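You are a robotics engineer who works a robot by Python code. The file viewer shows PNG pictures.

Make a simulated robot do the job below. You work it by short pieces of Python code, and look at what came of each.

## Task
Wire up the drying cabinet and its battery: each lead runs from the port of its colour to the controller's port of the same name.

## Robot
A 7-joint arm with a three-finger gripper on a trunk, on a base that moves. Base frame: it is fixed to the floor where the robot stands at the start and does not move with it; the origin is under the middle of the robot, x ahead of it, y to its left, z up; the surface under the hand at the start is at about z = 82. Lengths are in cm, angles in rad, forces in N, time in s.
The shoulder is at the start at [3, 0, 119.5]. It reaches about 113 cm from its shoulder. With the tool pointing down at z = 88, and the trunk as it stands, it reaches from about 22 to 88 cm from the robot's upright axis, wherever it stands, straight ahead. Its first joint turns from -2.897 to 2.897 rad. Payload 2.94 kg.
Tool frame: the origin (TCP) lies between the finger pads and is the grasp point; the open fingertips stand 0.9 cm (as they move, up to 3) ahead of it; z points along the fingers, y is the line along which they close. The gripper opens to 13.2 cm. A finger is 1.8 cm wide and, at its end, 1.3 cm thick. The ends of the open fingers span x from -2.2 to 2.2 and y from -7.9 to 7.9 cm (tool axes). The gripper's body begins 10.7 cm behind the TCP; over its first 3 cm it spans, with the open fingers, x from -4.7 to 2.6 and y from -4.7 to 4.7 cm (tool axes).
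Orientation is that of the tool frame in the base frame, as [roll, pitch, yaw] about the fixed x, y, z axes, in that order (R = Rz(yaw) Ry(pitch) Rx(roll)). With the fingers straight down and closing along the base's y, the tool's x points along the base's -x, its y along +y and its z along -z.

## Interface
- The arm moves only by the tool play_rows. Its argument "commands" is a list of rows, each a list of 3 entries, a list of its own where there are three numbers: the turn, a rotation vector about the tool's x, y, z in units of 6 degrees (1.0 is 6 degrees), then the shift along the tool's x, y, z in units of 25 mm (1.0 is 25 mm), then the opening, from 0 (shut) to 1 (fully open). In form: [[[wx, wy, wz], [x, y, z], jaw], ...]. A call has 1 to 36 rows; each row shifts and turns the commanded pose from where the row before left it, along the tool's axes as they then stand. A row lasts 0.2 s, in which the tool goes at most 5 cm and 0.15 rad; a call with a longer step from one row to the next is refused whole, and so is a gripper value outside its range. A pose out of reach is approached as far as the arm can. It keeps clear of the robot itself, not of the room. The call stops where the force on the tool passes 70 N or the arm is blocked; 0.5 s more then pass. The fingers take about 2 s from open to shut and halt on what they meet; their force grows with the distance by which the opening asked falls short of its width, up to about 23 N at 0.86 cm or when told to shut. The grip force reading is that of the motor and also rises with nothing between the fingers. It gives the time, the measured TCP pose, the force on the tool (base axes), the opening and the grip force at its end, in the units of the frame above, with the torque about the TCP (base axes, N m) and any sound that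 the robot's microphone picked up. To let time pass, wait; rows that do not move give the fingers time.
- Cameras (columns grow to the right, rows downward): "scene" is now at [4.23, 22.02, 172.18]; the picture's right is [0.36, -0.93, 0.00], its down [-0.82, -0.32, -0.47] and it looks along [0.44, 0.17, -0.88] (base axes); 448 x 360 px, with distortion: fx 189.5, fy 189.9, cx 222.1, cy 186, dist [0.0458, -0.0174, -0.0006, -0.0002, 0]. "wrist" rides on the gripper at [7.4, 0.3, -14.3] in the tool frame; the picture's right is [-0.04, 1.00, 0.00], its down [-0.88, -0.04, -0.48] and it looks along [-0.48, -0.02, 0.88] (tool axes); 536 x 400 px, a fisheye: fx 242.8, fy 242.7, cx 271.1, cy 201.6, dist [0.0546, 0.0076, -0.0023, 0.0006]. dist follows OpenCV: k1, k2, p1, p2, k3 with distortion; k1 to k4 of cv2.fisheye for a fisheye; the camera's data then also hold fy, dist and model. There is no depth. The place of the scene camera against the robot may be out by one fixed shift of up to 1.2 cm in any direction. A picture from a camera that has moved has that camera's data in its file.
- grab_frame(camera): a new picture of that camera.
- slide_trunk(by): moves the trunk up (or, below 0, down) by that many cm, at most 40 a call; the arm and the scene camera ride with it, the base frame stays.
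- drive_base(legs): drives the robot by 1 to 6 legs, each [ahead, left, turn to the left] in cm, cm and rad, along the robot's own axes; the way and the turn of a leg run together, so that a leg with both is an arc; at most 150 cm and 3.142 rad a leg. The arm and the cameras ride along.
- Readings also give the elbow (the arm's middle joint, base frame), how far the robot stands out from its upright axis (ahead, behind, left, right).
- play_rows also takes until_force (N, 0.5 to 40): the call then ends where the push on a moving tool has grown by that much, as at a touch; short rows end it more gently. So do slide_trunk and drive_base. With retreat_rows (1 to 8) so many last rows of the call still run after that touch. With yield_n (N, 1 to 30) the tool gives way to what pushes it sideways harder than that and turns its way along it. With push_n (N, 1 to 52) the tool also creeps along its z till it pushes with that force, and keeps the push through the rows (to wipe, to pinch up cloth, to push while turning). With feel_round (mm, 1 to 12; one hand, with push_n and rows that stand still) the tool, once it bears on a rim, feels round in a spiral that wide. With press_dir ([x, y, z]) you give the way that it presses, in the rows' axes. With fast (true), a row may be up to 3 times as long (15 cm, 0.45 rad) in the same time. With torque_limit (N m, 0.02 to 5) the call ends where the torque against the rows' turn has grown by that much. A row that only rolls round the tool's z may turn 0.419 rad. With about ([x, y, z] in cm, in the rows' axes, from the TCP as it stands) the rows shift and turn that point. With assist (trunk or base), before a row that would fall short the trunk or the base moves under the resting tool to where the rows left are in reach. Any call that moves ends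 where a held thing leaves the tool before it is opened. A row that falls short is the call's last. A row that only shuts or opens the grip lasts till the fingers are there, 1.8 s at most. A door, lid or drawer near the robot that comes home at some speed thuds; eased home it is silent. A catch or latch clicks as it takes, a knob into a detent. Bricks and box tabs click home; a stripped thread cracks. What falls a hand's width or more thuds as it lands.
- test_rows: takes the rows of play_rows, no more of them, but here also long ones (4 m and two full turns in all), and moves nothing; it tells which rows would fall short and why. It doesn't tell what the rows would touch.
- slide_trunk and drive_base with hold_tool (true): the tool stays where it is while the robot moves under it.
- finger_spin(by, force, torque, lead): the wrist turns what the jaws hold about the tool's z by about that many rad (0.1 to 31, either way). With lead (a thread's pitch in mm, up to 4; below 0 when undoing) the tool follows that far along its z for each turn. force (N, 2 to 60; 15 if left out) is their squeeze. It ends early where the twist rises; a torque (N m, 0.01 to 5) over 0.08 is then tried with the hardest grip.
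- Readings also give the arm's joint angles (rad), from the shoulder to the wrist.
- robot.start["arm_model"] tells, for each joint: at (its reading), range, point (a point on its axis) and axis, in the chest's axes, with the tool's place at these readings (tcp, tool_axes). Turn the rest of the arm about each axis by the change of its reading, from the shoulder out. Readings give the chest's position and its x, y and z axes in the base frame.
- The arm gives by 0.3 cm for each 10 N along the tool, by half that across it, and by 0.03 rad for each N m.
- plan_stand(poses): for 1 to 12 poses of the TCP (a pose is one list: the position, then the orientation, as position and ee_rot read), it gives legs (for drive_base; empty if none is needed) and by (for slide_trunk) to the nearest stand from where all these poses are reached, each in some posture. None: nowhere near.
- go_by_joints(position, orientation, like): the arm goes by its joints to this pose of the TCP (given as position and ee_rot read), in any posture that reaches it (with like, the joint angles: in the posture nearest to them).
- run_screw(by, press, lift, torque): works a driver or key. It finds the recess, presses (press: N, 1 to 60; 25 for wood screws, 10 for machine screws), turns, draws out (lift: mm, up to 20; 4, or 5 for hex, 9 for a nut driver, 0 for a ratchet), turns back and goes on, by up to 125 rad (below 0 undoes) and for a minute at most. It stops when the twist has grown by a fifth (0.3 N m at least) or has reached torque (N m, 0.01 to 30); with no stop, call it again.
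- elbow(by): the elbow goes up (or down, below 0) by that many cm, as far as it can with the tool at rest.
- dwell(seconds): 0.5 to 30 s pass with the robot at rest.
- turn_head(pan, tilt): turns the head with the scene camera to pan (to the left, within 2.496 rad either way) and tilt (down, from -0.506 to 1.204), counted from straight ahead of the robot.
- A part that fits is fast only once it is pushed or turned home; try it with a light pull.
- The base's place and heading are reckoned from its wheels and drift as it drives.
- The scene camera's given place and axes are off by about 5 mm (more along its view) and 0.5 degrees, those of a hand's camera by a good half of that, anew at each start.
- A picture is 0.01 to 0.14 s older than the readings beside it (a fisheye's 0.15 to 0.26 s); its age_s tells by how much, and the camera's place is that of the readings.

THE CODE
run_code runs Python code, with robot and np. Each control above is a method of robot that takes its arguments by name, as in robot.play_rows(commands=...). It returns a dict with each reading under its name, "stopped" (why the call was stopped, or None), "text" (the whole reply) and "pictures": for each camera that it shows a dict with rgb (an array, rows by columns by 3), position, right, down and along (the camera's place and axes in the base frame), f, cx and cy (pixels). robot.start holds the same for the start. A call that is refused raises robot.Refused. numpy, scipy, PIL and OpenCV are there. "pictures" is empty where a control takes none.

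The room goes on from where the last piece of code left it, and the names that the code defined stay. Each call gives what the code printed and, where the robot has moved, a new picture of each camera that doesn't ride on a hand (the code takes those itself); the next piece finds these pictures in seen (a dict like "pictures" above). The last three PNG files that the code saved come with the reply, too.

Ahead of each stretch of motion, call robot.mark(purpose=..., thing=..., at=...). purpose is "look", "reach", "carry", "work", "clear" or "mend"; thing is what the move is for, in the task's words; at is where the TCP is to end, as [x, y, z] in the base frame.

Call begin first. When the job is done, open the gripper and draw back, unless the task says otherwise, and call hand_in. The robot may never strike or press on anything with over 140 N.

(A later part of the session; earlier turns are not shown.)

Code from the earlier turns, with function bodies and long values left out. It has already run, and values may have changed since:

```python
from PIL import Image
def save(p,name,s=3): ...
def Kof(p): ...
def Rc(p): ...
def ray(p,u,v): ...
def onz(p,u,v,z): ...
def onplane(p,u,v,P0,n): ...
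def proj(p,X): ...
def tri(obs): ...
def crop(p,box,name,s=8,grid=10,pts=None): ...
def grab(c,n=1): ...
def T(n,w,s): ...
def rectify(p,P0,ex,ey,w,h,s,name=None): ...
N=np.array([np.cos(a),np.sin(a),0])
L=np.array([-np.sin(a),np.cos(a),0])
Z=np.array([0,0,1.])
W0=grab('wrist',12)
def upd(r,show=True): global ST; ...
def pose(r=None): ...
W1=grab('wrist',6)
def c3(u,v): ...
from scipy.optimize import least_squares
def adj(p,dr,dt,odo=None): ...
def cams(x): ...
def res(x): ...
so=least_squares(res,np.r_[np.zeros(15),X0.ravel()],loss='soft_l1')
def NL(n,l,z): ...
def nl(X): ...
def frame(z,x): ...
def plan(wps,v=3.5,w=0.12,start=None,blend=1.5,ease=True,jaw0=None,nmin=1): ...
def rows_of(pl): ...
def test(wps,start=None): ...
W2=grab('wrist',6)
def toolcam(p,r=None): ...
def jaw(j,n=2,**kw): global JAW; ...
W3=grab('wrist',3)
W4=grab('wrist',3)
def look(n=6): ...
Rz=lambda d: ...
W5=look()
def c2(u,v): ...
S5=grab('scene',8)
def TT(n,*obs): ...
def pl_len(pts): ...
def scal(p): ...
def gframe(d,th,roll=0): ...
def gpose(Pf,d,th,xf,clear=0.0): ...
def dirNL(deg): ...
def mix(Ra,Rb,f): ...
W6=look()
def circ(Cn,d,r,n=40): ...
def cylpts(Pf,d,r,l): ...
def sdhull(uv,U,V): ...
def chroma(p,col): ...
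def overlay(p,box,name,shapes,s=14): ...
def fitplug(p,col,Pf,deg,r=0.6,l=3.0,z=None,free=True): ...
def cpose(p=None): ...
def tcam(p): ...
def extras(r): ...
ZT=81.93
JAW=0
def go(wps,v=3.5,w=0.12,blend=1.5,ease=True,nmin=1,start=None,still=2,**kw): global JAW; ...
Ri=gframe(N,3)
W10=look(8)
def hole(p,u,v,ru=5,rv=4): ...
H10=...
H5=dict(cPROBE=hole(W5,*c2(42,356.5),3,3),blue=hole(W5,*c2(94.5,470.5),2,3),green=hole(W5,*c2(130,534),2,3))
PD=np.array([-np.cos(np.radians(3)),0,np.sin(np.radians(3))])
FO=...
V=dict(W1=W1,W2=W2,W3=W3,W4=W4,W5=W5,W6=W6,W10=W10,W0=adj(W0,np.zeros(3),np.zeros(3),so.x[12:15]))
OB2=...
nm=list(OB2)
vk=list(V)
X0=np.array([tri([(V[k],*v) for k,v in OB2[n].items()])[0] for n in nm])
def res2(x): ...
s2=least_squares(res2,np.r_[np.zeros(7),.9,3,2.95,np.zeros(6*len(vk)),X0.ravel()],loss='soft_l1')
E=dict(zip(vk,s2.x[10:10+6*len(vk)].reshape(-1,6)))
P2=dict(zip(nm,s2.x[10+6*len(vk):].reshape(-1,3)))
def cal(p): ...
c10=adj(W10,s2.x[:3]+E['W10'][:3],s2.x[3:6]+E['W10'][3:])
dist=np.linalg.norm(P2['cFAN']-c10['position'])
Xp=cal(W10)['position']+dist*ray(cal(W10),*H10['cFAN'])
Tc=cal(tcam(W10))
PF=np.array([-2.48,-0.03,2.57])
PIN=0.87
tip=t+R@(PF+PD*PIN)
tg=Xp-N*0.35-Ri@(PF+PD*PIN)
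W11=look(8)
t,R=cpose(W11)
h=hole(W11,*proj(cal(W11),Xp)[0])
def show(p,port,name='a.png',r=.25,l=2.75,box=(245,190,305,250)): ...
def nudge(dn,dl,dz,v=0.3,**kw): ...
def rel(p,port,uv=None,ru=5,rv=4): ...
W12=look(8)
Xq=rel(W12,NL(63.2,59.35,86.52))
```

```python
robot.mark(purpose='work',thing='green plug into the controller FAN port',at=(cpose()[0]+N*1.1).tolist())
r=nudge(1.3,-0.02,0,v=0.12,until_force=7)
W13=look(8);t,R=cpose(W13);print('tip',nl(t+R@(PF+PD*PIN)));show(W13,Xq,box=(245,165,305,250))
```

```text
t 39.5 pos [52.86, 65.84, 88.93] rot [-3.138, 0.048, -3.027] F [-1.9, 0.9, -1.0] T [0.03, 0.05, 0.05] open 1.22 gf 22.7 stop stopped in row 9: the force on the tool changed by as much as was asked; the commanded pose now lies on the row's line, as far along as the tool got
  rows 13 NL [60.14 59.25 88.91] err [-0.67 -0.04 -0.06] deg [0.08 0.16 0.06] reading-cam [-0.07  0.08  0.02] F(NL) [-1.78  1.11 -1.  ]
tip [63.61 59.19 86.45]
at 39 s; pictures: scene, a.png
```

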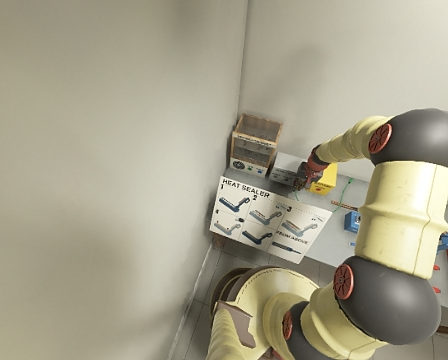

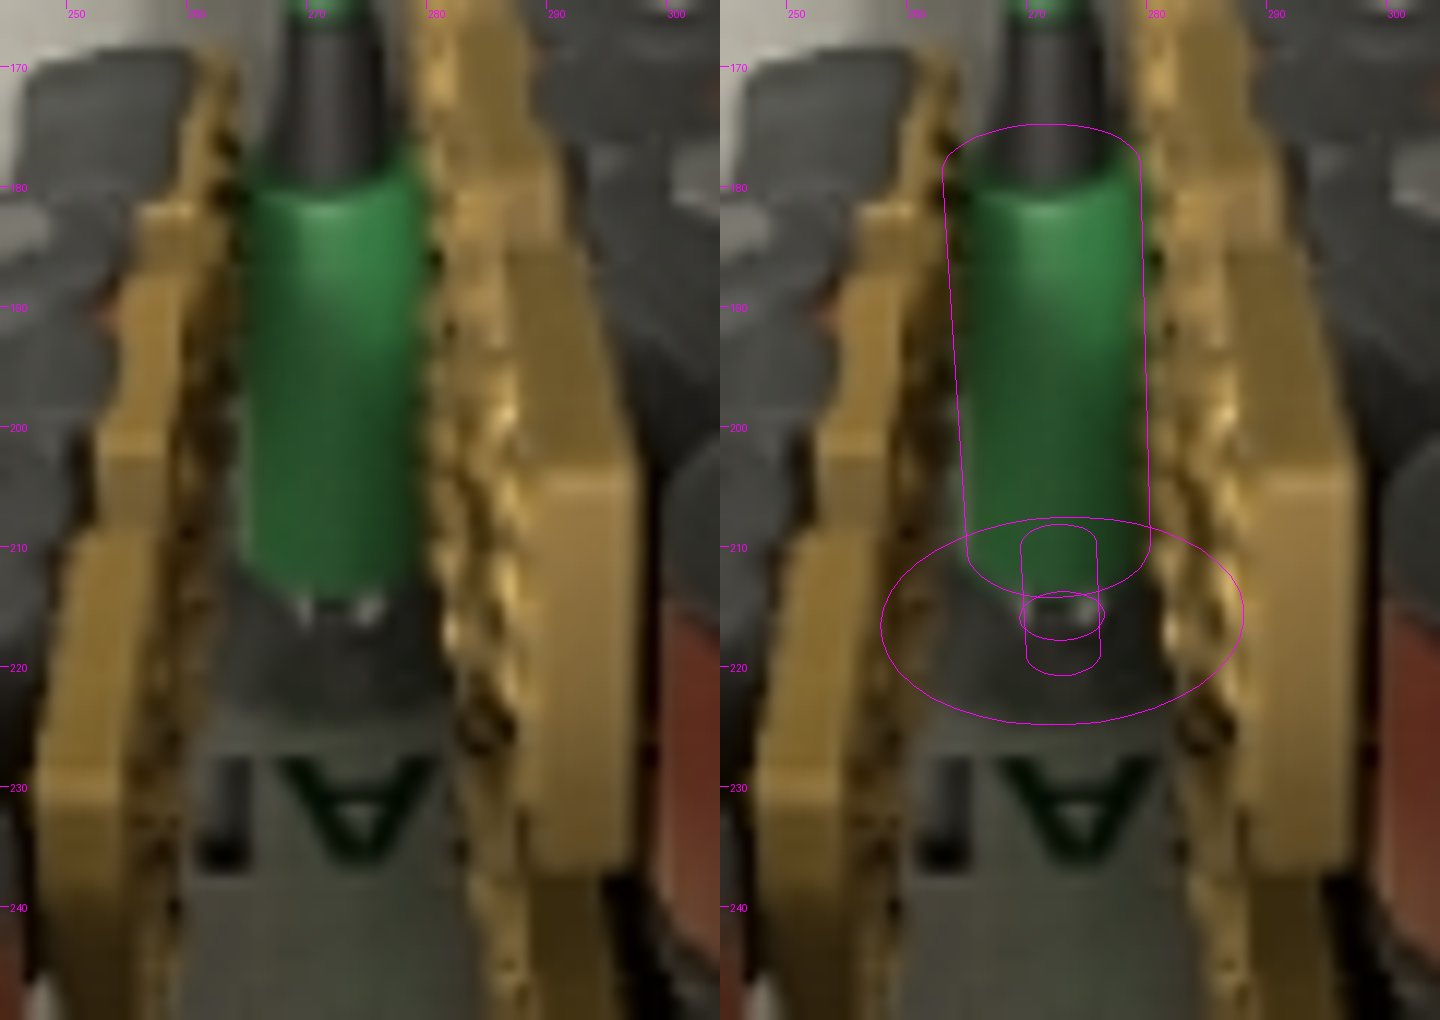

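```python
r=nudge(1.0,0,0,v=0.12,until_force=14)
W14=look(8);t,R=cpose(W14);print('tip',nl(t+R@(PF+PD*PIN)));show(W14,Xq,box=(245,165,305,250))
```

```text
t 41.8 pos [53.37, 65.97, 88.74] rot [-3.136, 0.039, -3.028] F [-9.9, -2.6, 2.6] T [-0.05, 0.17, -0.01] open 1.22 gf 23.2 stop None
  rows 11 NL [60.59 59.2  88.73] err [-0.55 -0.06 -0.18] deg [ 0.02  0.44 -0.04] reading-cam [0.   0.2  0.01] F(NL) [-9.57 -0.43  2.32]
   ['mean force: [-9.46, -1.53, 2.32]', 'heard: snap']
tip [64.04 59.14 86.24]
at 42 s; pictures: scene, a.png
```

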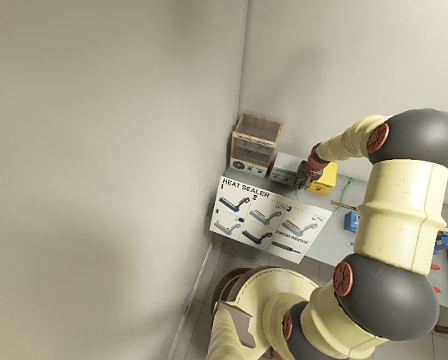

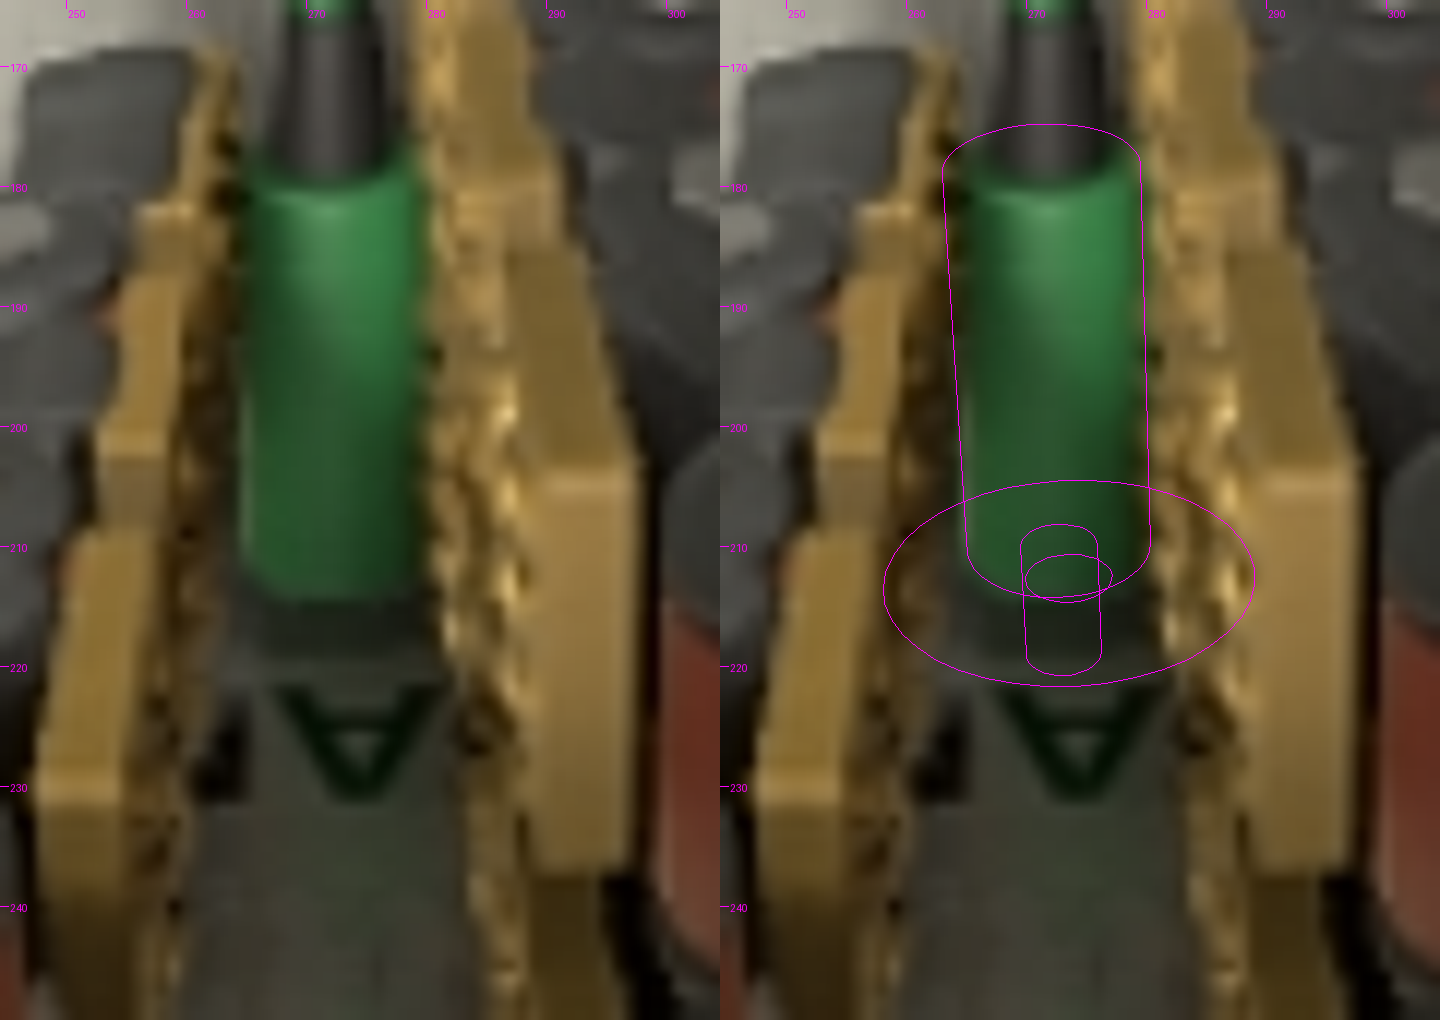

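```python
r=nudge(-0.72,0,0,v=0.2,still=3)
W15=look(8);show(W15,Xq,box=(245,165,305,250))
```

```text
t 43.3 pos [53.33, 65.97, 88.71] rot [-3.137, 0.054, -3.029] F [6.2, -0.5, -3.6] T [-0.02, -0.02, -0.01] open 1.22 gf 23.2 stop None
  rows 7 NL [60.73 59.34 88.81] err [0.85 0.15 0.08] deg [ 0.01 -0.85 -0.03] reading-cam [-0.17  0.06 -0.1 ] F(NL) [ 4.7  -0.42 -3.49]
   ['mean force: [4.72, 0.12, -3.49]']
at 43 s; pictures: scene, a.png
```

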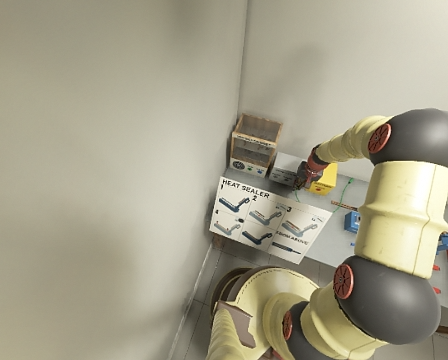

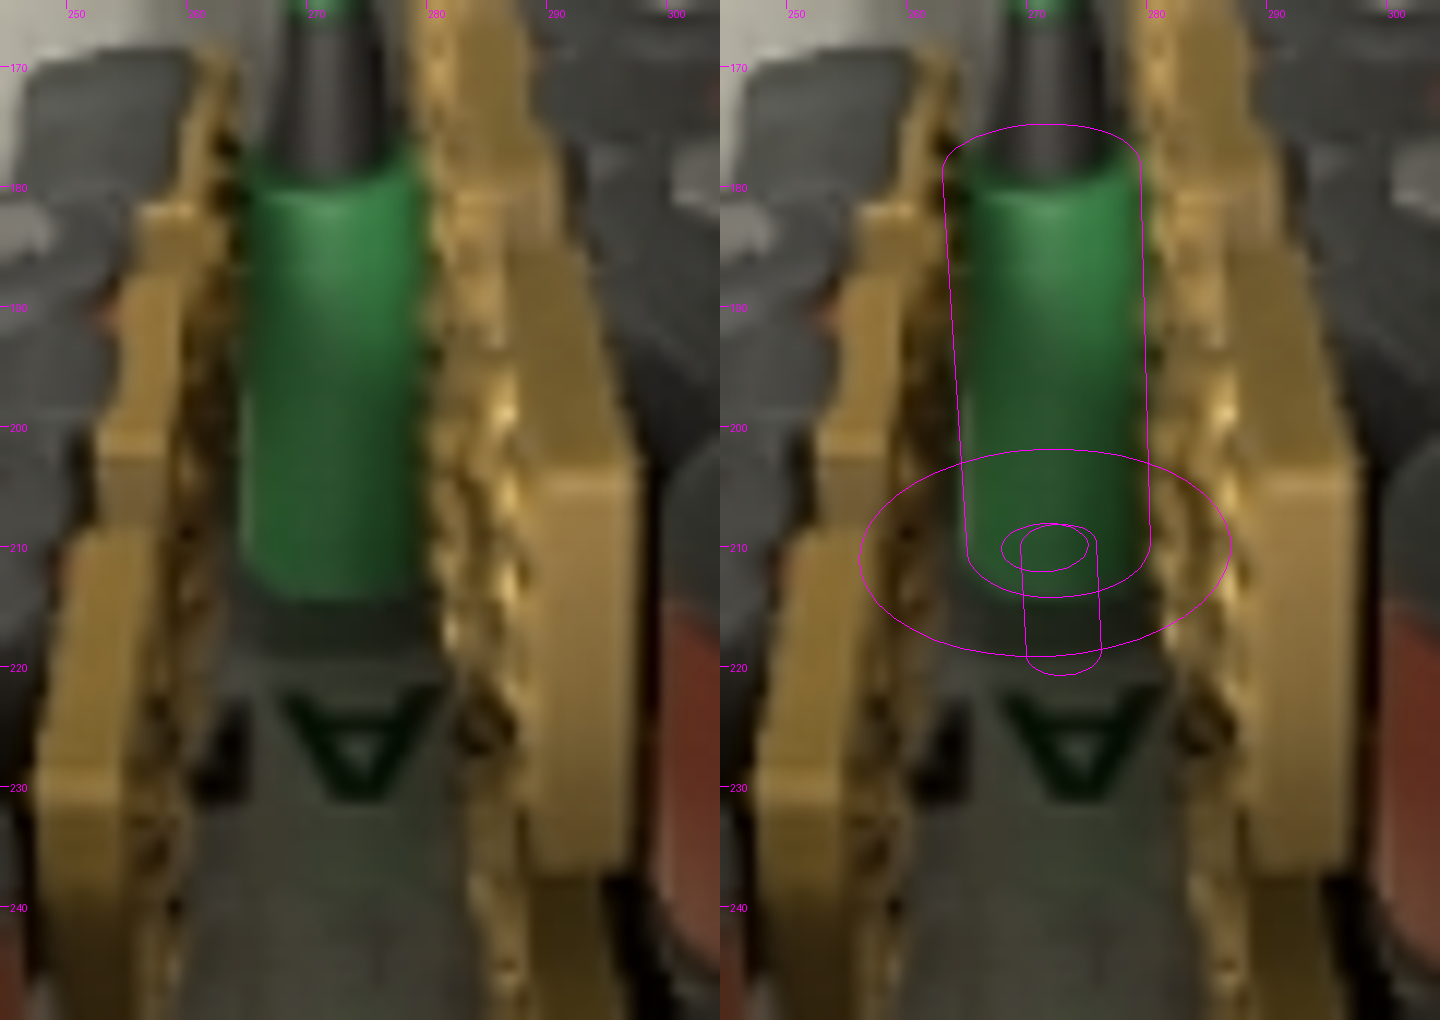

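```python
S15=scal(grab('scene',8));crop(S15,(315,155,385,235),'a.png',12)
_=rectify(S15,NL(84,56,82.5),-L,-N,36,36,24,'b.png')
print(nl(onz(scal(S5),353.5,185.3,82.5)))
```

```text
[74.22 30.47 82.5 ]
at 43 s; pictures: a.png, b.png
```

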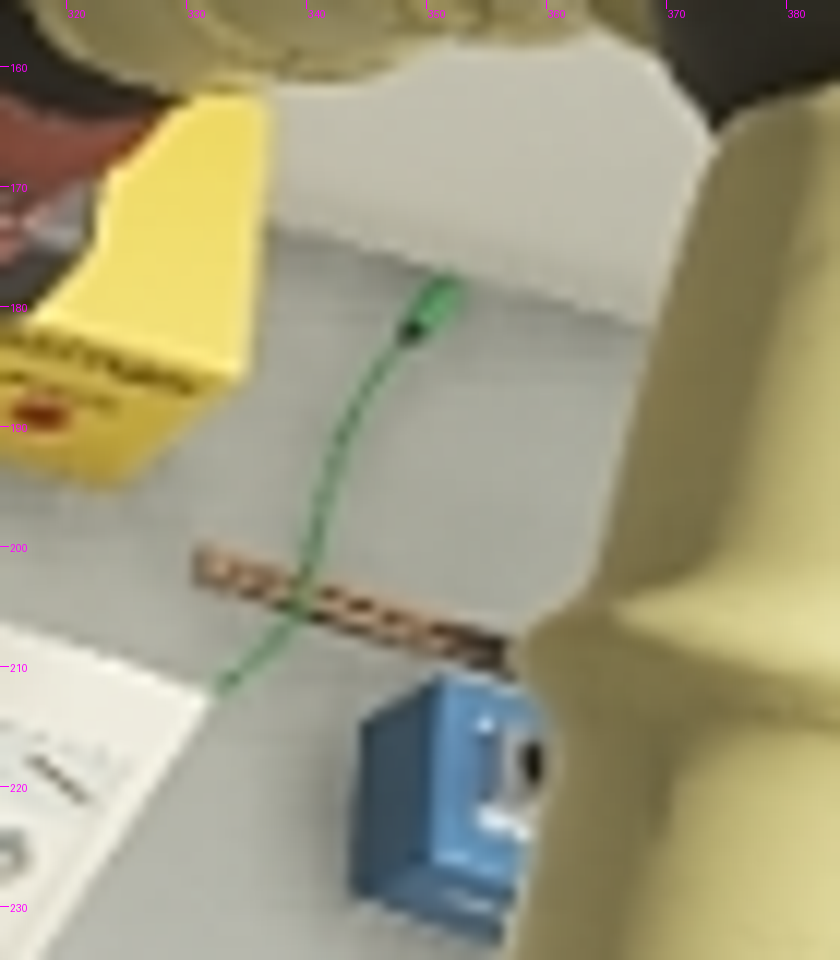

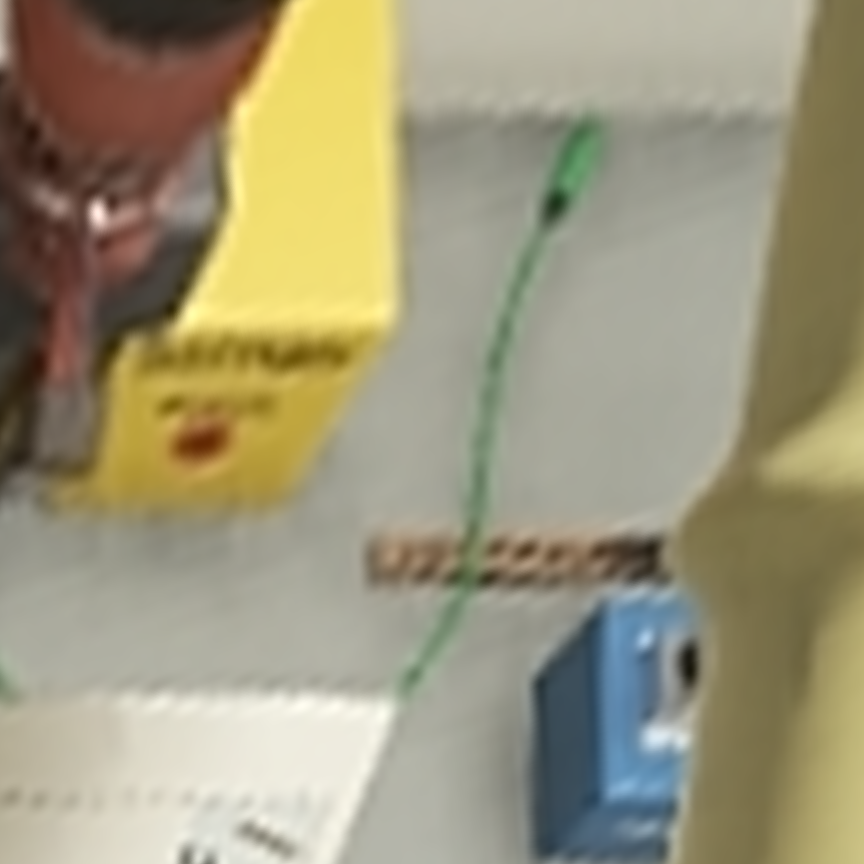

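```python
def gpose(Pf,d,th,xf,clear=0.0,zt=None):
    R=gframe(d,th);t=np.radians(th);z=(zt or ZT)+2.93*np.cos(t)+2.2*np.sin(t)+clear
    h=Pf[2]-z;s=(xf-h*np.sin(t))/np.cos(t)
    return Pf-s*np.array(d)-h*Z,R
g,Rg=gpose(NL(79.2,31.9,82.5),dirNL(-14),9.5,2.55);print(nl(g))
t,R=cpose()
wp=[(t+NL(-0.5,0,3),None,None),(NL(58.5,53,96),mix(R,Rg,.3),None),(NL(64,36,97.5),mix(R,Rg,.8),None),(g+NL(-1.5,0.3,3.5),Rg,None)]
test(wp+[(g,Rg,None)])
robot.mark(purpose='clear',thing='green plug in the controller FAN port',at=wp[0][0].tolist())
r=jaw(0.18,1)
robot.mark(purpose='reach',thing='green lead, second plug',at=g.tolist())
r=go(wp,v=3,blend=0.9,start=(t+NL(-0.25,0,0.1),R))
W16=look(8);save(W16,'w.png',3)
```

```text
[76.26 32.63 85.18]
every row is in reach
t 45.1 pos [53.47, 66.06, 88.63] rot [-3.137, 0.051, -3.027] F [0.3, -0.6, 0.0] T [0.0, -0.01, 0.0] open 2.38 gf 0.0 stop None
t 49.7 pos [70.14, 41.3, 88.71] rot [3.141, 0.163, 3.011] F [-0.5, 0.4, 0.9] T [0.0, -0.02, 0.05] open 2.38 gf 0.0 stop None
  rows 19 NL [74.61 33.05 88.68] err [-0.14  0.11 -0.01] deg [-0.08  0.12 -0.01] reading-cam [-0.19 -0.08  0.03] F(NL) [0.22 0.15 0.02]
   ['mean force: [0.2, 0.17, 0.02]']
at 50 s; pictures: scene, w.png
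```

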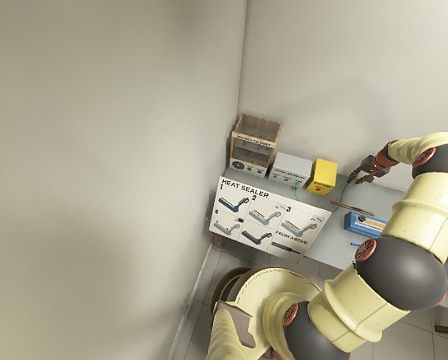

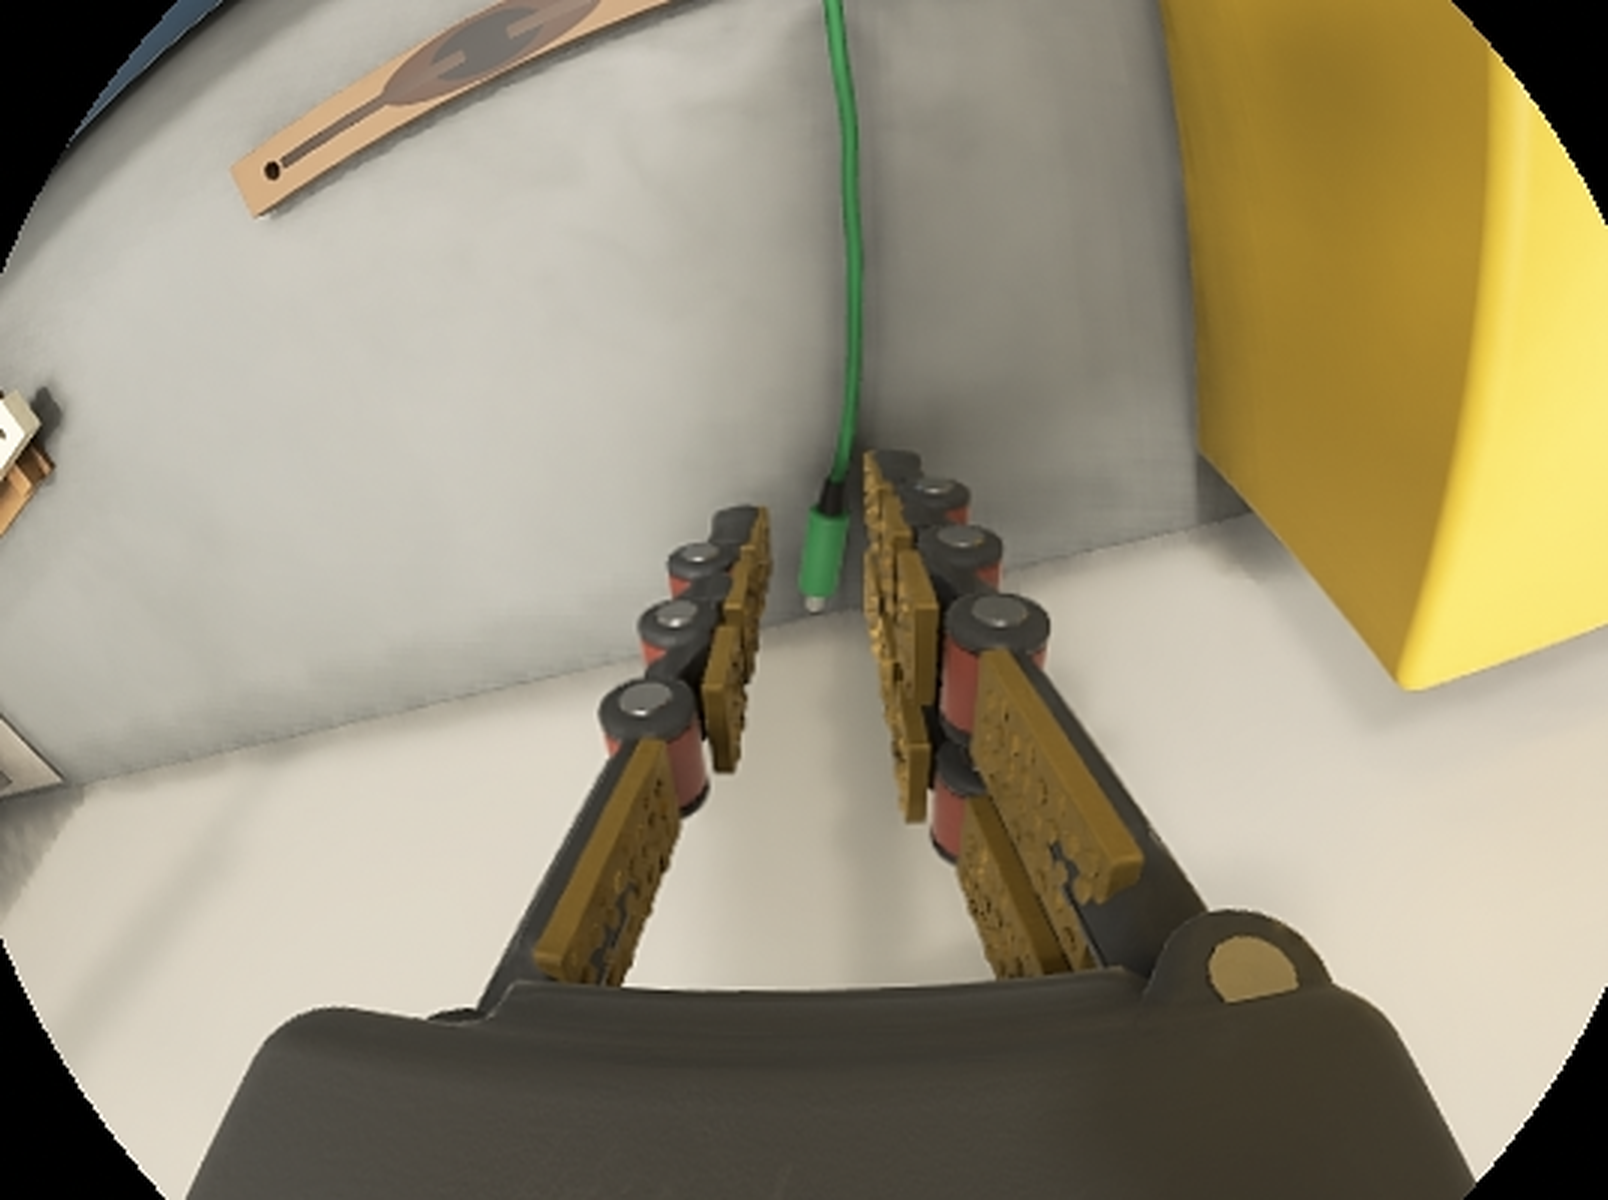

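```python
c=cal(W16);ZT=81.9
G2=fitplug(c,'g',onz(c,272,196,82.5),-24,l=2.5)
for uv in [(300,728),(600,662),(790,618),(1100,547)]: print('wall',nl(onz(c,*c3(*uv),ZT)))
print('strip',nl(onz(c,*c3(272,170),82.6)),nl(onz(cal(W6),*c3(953,156),82.6)))
overlay(c,(245,145,305,215),'a.png',[cylpts(G2[0],dirNL(G2[1]),.58,2.7)],12)
HP=np.array([[-2.2,2.3,2.95],[-2.3,2.9,0.6],[-2.3,2.9,-2],[-2.6,4.7,-10.7],[-4.7,2.5,-12.2],[-4.7,0,-12.2],[-2.2,0,2.95]])
for yaw in (-14,-19,G2[1]):
    g,Rg=gpose(G2[0],dirNL(yaw),9.5,2.55);print(yaw,nl(g),(g+HP@Rg.T)@N)
print('ahead of body front',(g+HP@Rg.T-G2[0])@dirNL(G2[1]))
```

```text
plug fit [ 78.85  31.83 -23.54   0.58   2.38] rms 0.07064344332301135
wall [80.14  6.61 81.9 ]
wall [80.32 23.15 81.9 ]
wall [80.32 30.46 81.9 ]
wall [80.39 41.13 81.9 ]
strip [61.3  21.92 82.6 ] [61.19 22.19 82.6 ]
-14 [75.91 32.57 85.15] [79.05 78.91 78.49 77.82 79.06 78.46 78.49]
-19 [75.99 32.82 85.15] [79.25 79.17 78.76 78.27 79.28 78.47 78.5 ]
-23.543723498733133 [76.07 33.04 85.15] [79.43 79.4  79.01 78.68 79.48 78.48 78.51]
ahead of body front [-0.37 -0.66 -1.09 -2.23 -0.41 -0.41 -0.37]
at 50 s; pictures: a.png
```

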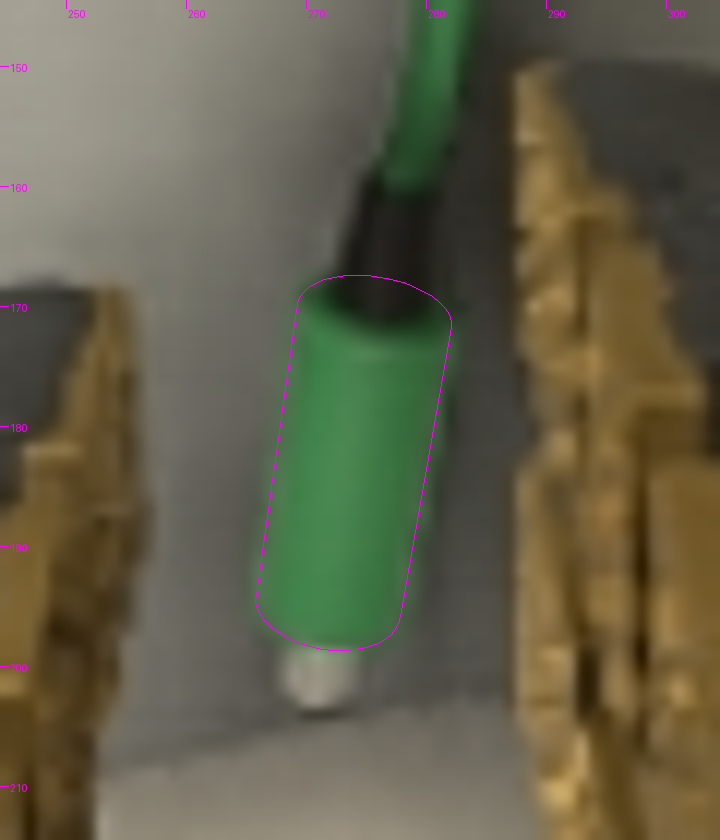

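```python
TH=8.3
g,Rg=gpose(G2[0],dirNL(G2[1]),TH,2.8)
r=go([(g+Z*1.8-dirNL(G2[1])*0.3,Rg,None),(g+Z*0.55,Rg,0.155)],v=1.0,w=0.06,blend=0.7,until_force=5)
W17=look(8);c=cal(W17)
G2=fitplug(c,'g',G2[0],G2[1],l=2.5);t,R=cpose(W17);print(R.T@(G2[0]-t))
overlay(c,(235,145,310,230),'a.png',[cylpts(G2[0],dirNL(G2[1]),.58,2.7)],12)
```

```text
t 51.9 pos [71.61, 41.32, 85.52] rot [3.136, 0.143, 2.845] F [0.0, -0.3, 0.2] T [0.02, 0.01, 0.0] open 2.02 gf 0.1 stop None
  rows 9 NL [75.96 32.91 85.61] err [ 0.05 -0.21 -0.06] deg [ 0.19  0.14 -0.08] reading-cam [-0.07 -0.09 -0.09] F(NL) [ 0.12  0.06 -0.28]
   ['mean force: [0.11, 0.07, -0.28]']
plug fit [ 78.82  31.58 -23.78   0.56   2.4 ] rms 0.09043405320146426
[-2.68 -0.08  3.52]
at 52 s; pictures: scene, a.png
```

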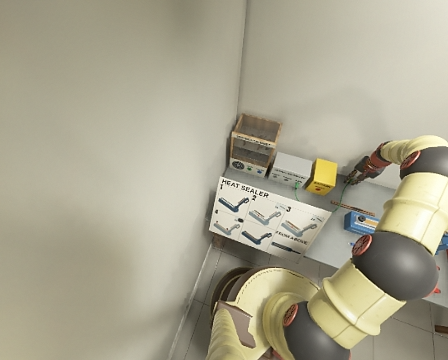

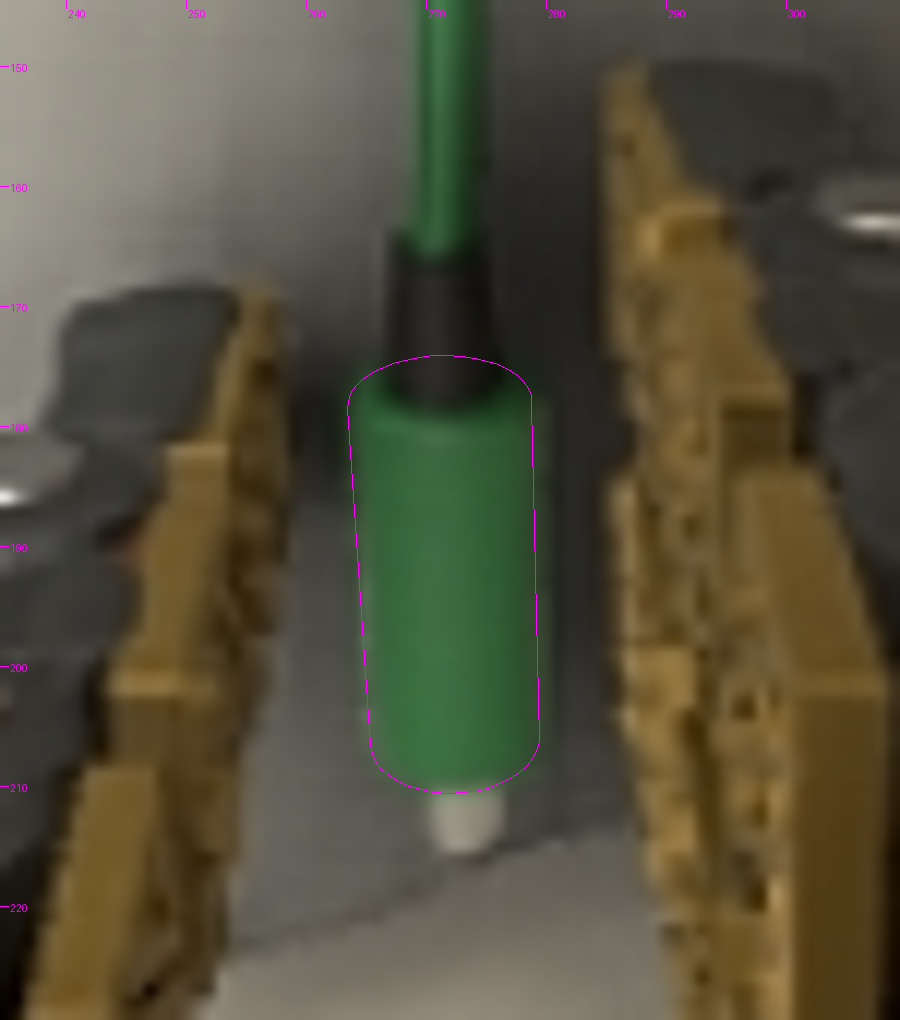

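```python
g,Rg=gpose(G2[0],dirNL(G2[1]),TH,2.75);print(nl(g),nl(t))
r=go([(g+Z*0.1,R,0.125),(g-Z*0.7,R,None)],v=0.15,blend=0.5,ease=False,until_force=2.5)
W18=look(8);c=cal(W18);t,R=cpose(W18)
zt=(t+R@[2.2,0,2.9])[2];print('table',zt)
G2=fitplug(c,'g',G2[0],G2[1],l=2.5,z=zt+.6);print(R.T@(G2[0]-t))
overlay(c,(235,145,310,230),'a.png',[cylpts(G2[0],dirNL(G2[1]),.58,2.7)],12)
```

```text
[75.92 32.85 85.12] [75.96 32.91 85.61]
t 53.2 pos [71.58, 41.47, 85.16] rot [3.138, 0.14, 2.844] F [0.4, 0.5, 1.0] T [-0.01, -0.01, 0.01] open 1.65 gf 0.0 stop stopped in row 4: the force on the tool changed by as much as was asked; the commanded pose now lies on the row's line, as far along as the tool got
  rows 10 NL [75.88 32.81 85.02] err [-0.04 -0.05  0.6 ] deg [ 0.13 -0.01 -0.06] reading-cam [-0.01  0.16  0.14] F(NL) [0.45 0.45 1.  ]
table 81.83933626454626
plug fit [ 78.62  31.55 -24.34   0.56   2.35] rms 0.08993088973406597
[-2.62 -0.06  2.98]
at 53 s; pictures: scene, a.png
```

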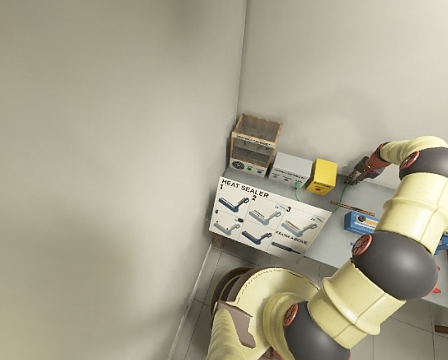

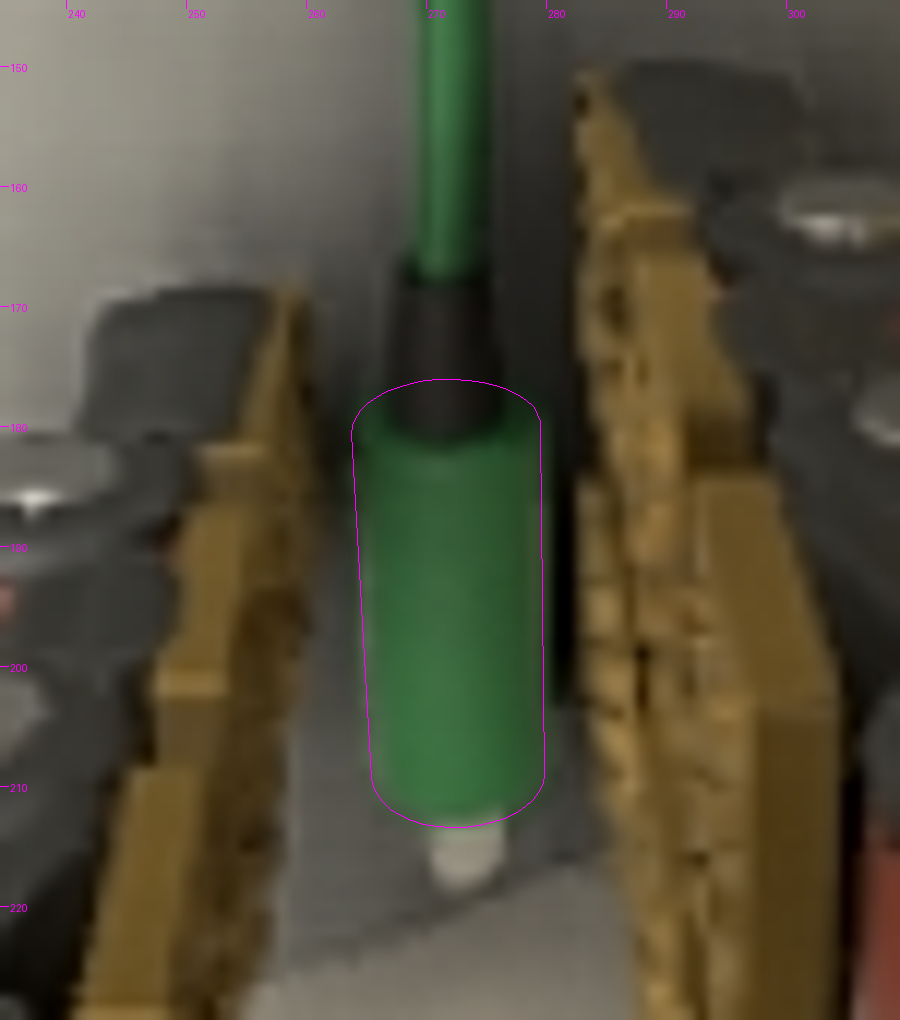

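```python
def close(dx=0,dy=0,dz=0.08,n=4):
    global JAW
    JAW=0
    r=upd(robot.play_rows(commands=[[[0,0,0],[dx/2.5,dy/2.5,dz/2.5],0.0]]+[[[0,0,0],[0,0,0],0.0]]*n));extras(r);return r
r=close(0.12,0,0.08)
W19=look(8);c=cal(W19);t,R=cpose(W19)
zt=(t+R@[2.2,0,2.87])[2];print('table',zt)
G2=fitplug(c,'g',G2[0],G2[1],l=2.5,z=zt+.6);print(R.T@(G2[0]-t),R.T@dirNL(G2[1]))
overlay(c,(235,145,310,230),'a.png',[cylpts(G2[0],dirNL(G2[1]),.58,2.7)],12)
```

```text
t 54.3 pos [71.39, 41.42, 85.05] rot [3.136, 0.14, 2.844] F [0.0, 0.4, 1.5] T [0.04, -0.02, -0.01] open 1.22 gf 22.0 stop None
   ['mean force: [0.58, 0.38, 1.54]']
table 81.94160922691519
plug fit [ 78.52  31.6  -25.15   0.52   2.32] rms 0.1115679454186195
[-2.75 -0.07  2.96] [-0.99 -0.03  0.14]
at 54 s; pictures: scene, a.png
```

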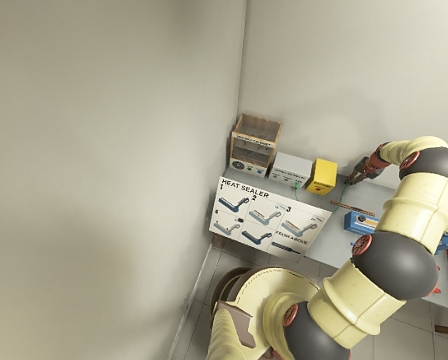

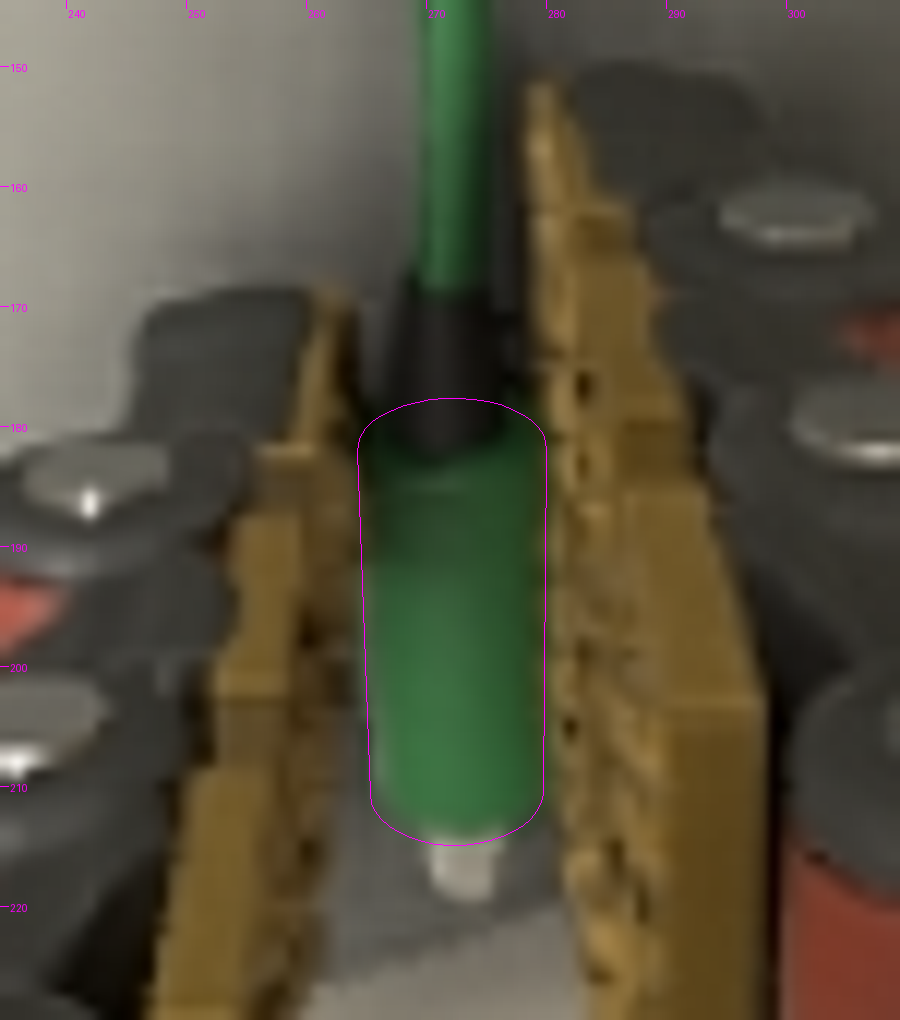

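```python
PF=np.array([-2.75,-0.06,2.96]);PD=np.array([-np.cos(np.radians(8.2)),0,np.sin(np.radians(8.2))]);PIN=0.9
Ri=gframe(N,8.4);port=NL(63.27,84.95,86.45)
seat=port-Ri@PF;pre=seat-N*(PIN+1.2)
robot.mark(purpose='carry',thing='green lead, to the cabinet FAN port',at=seat.tolist())
wp=[(t+NL(-1,0.3,3.5),R,None),(NL(66,36,98),mix(R,Ri,.3),None),(NL(57,45,99),mix(R,Ri,.6),None),(NL(56,66,96),Ri,None),(NL(56,81.5,90),Ri,None),(pre,Ri,None)]
test(wp+[(seat,Ri,None)])
r=go(wp,v=3,blend=1.1)
W20=look(8);save(W20,'w.png',3);Xq=rel(W20,port);show(W20,Xq,box=(245,165,305,250))
```

```text
every row is in reach
t 60.7 pos [47.96, 91.24, 88.74] rot [-3.137, 0.151, -3.028] F [-0.3, 0.1, 0.6] T [0.01, -0.04, 0.01] open 1.22 gf 22.7 stop None
  rows 28 NL [58.26 85.04 88.94] err [ 0.25  0.03 -0.04] deg [-0.19 -0.28 -0.13] reading-cam [-0.13  0.09 -0.2 ] F(NL) [ 0.01 -0.03 -0.25]
   ['mean force: [0.01, -0.03, -0.25]']
hole px [269.4 227.3] port-tip: byN [ 0.94 -0.35  0.01] byz [ 0.93 -0.35  0.02] near [ 0.93 -0.35  0.02] port [63.26 84.61 86.46]
at 61 s; pictures: scene, w.png, a.png
```

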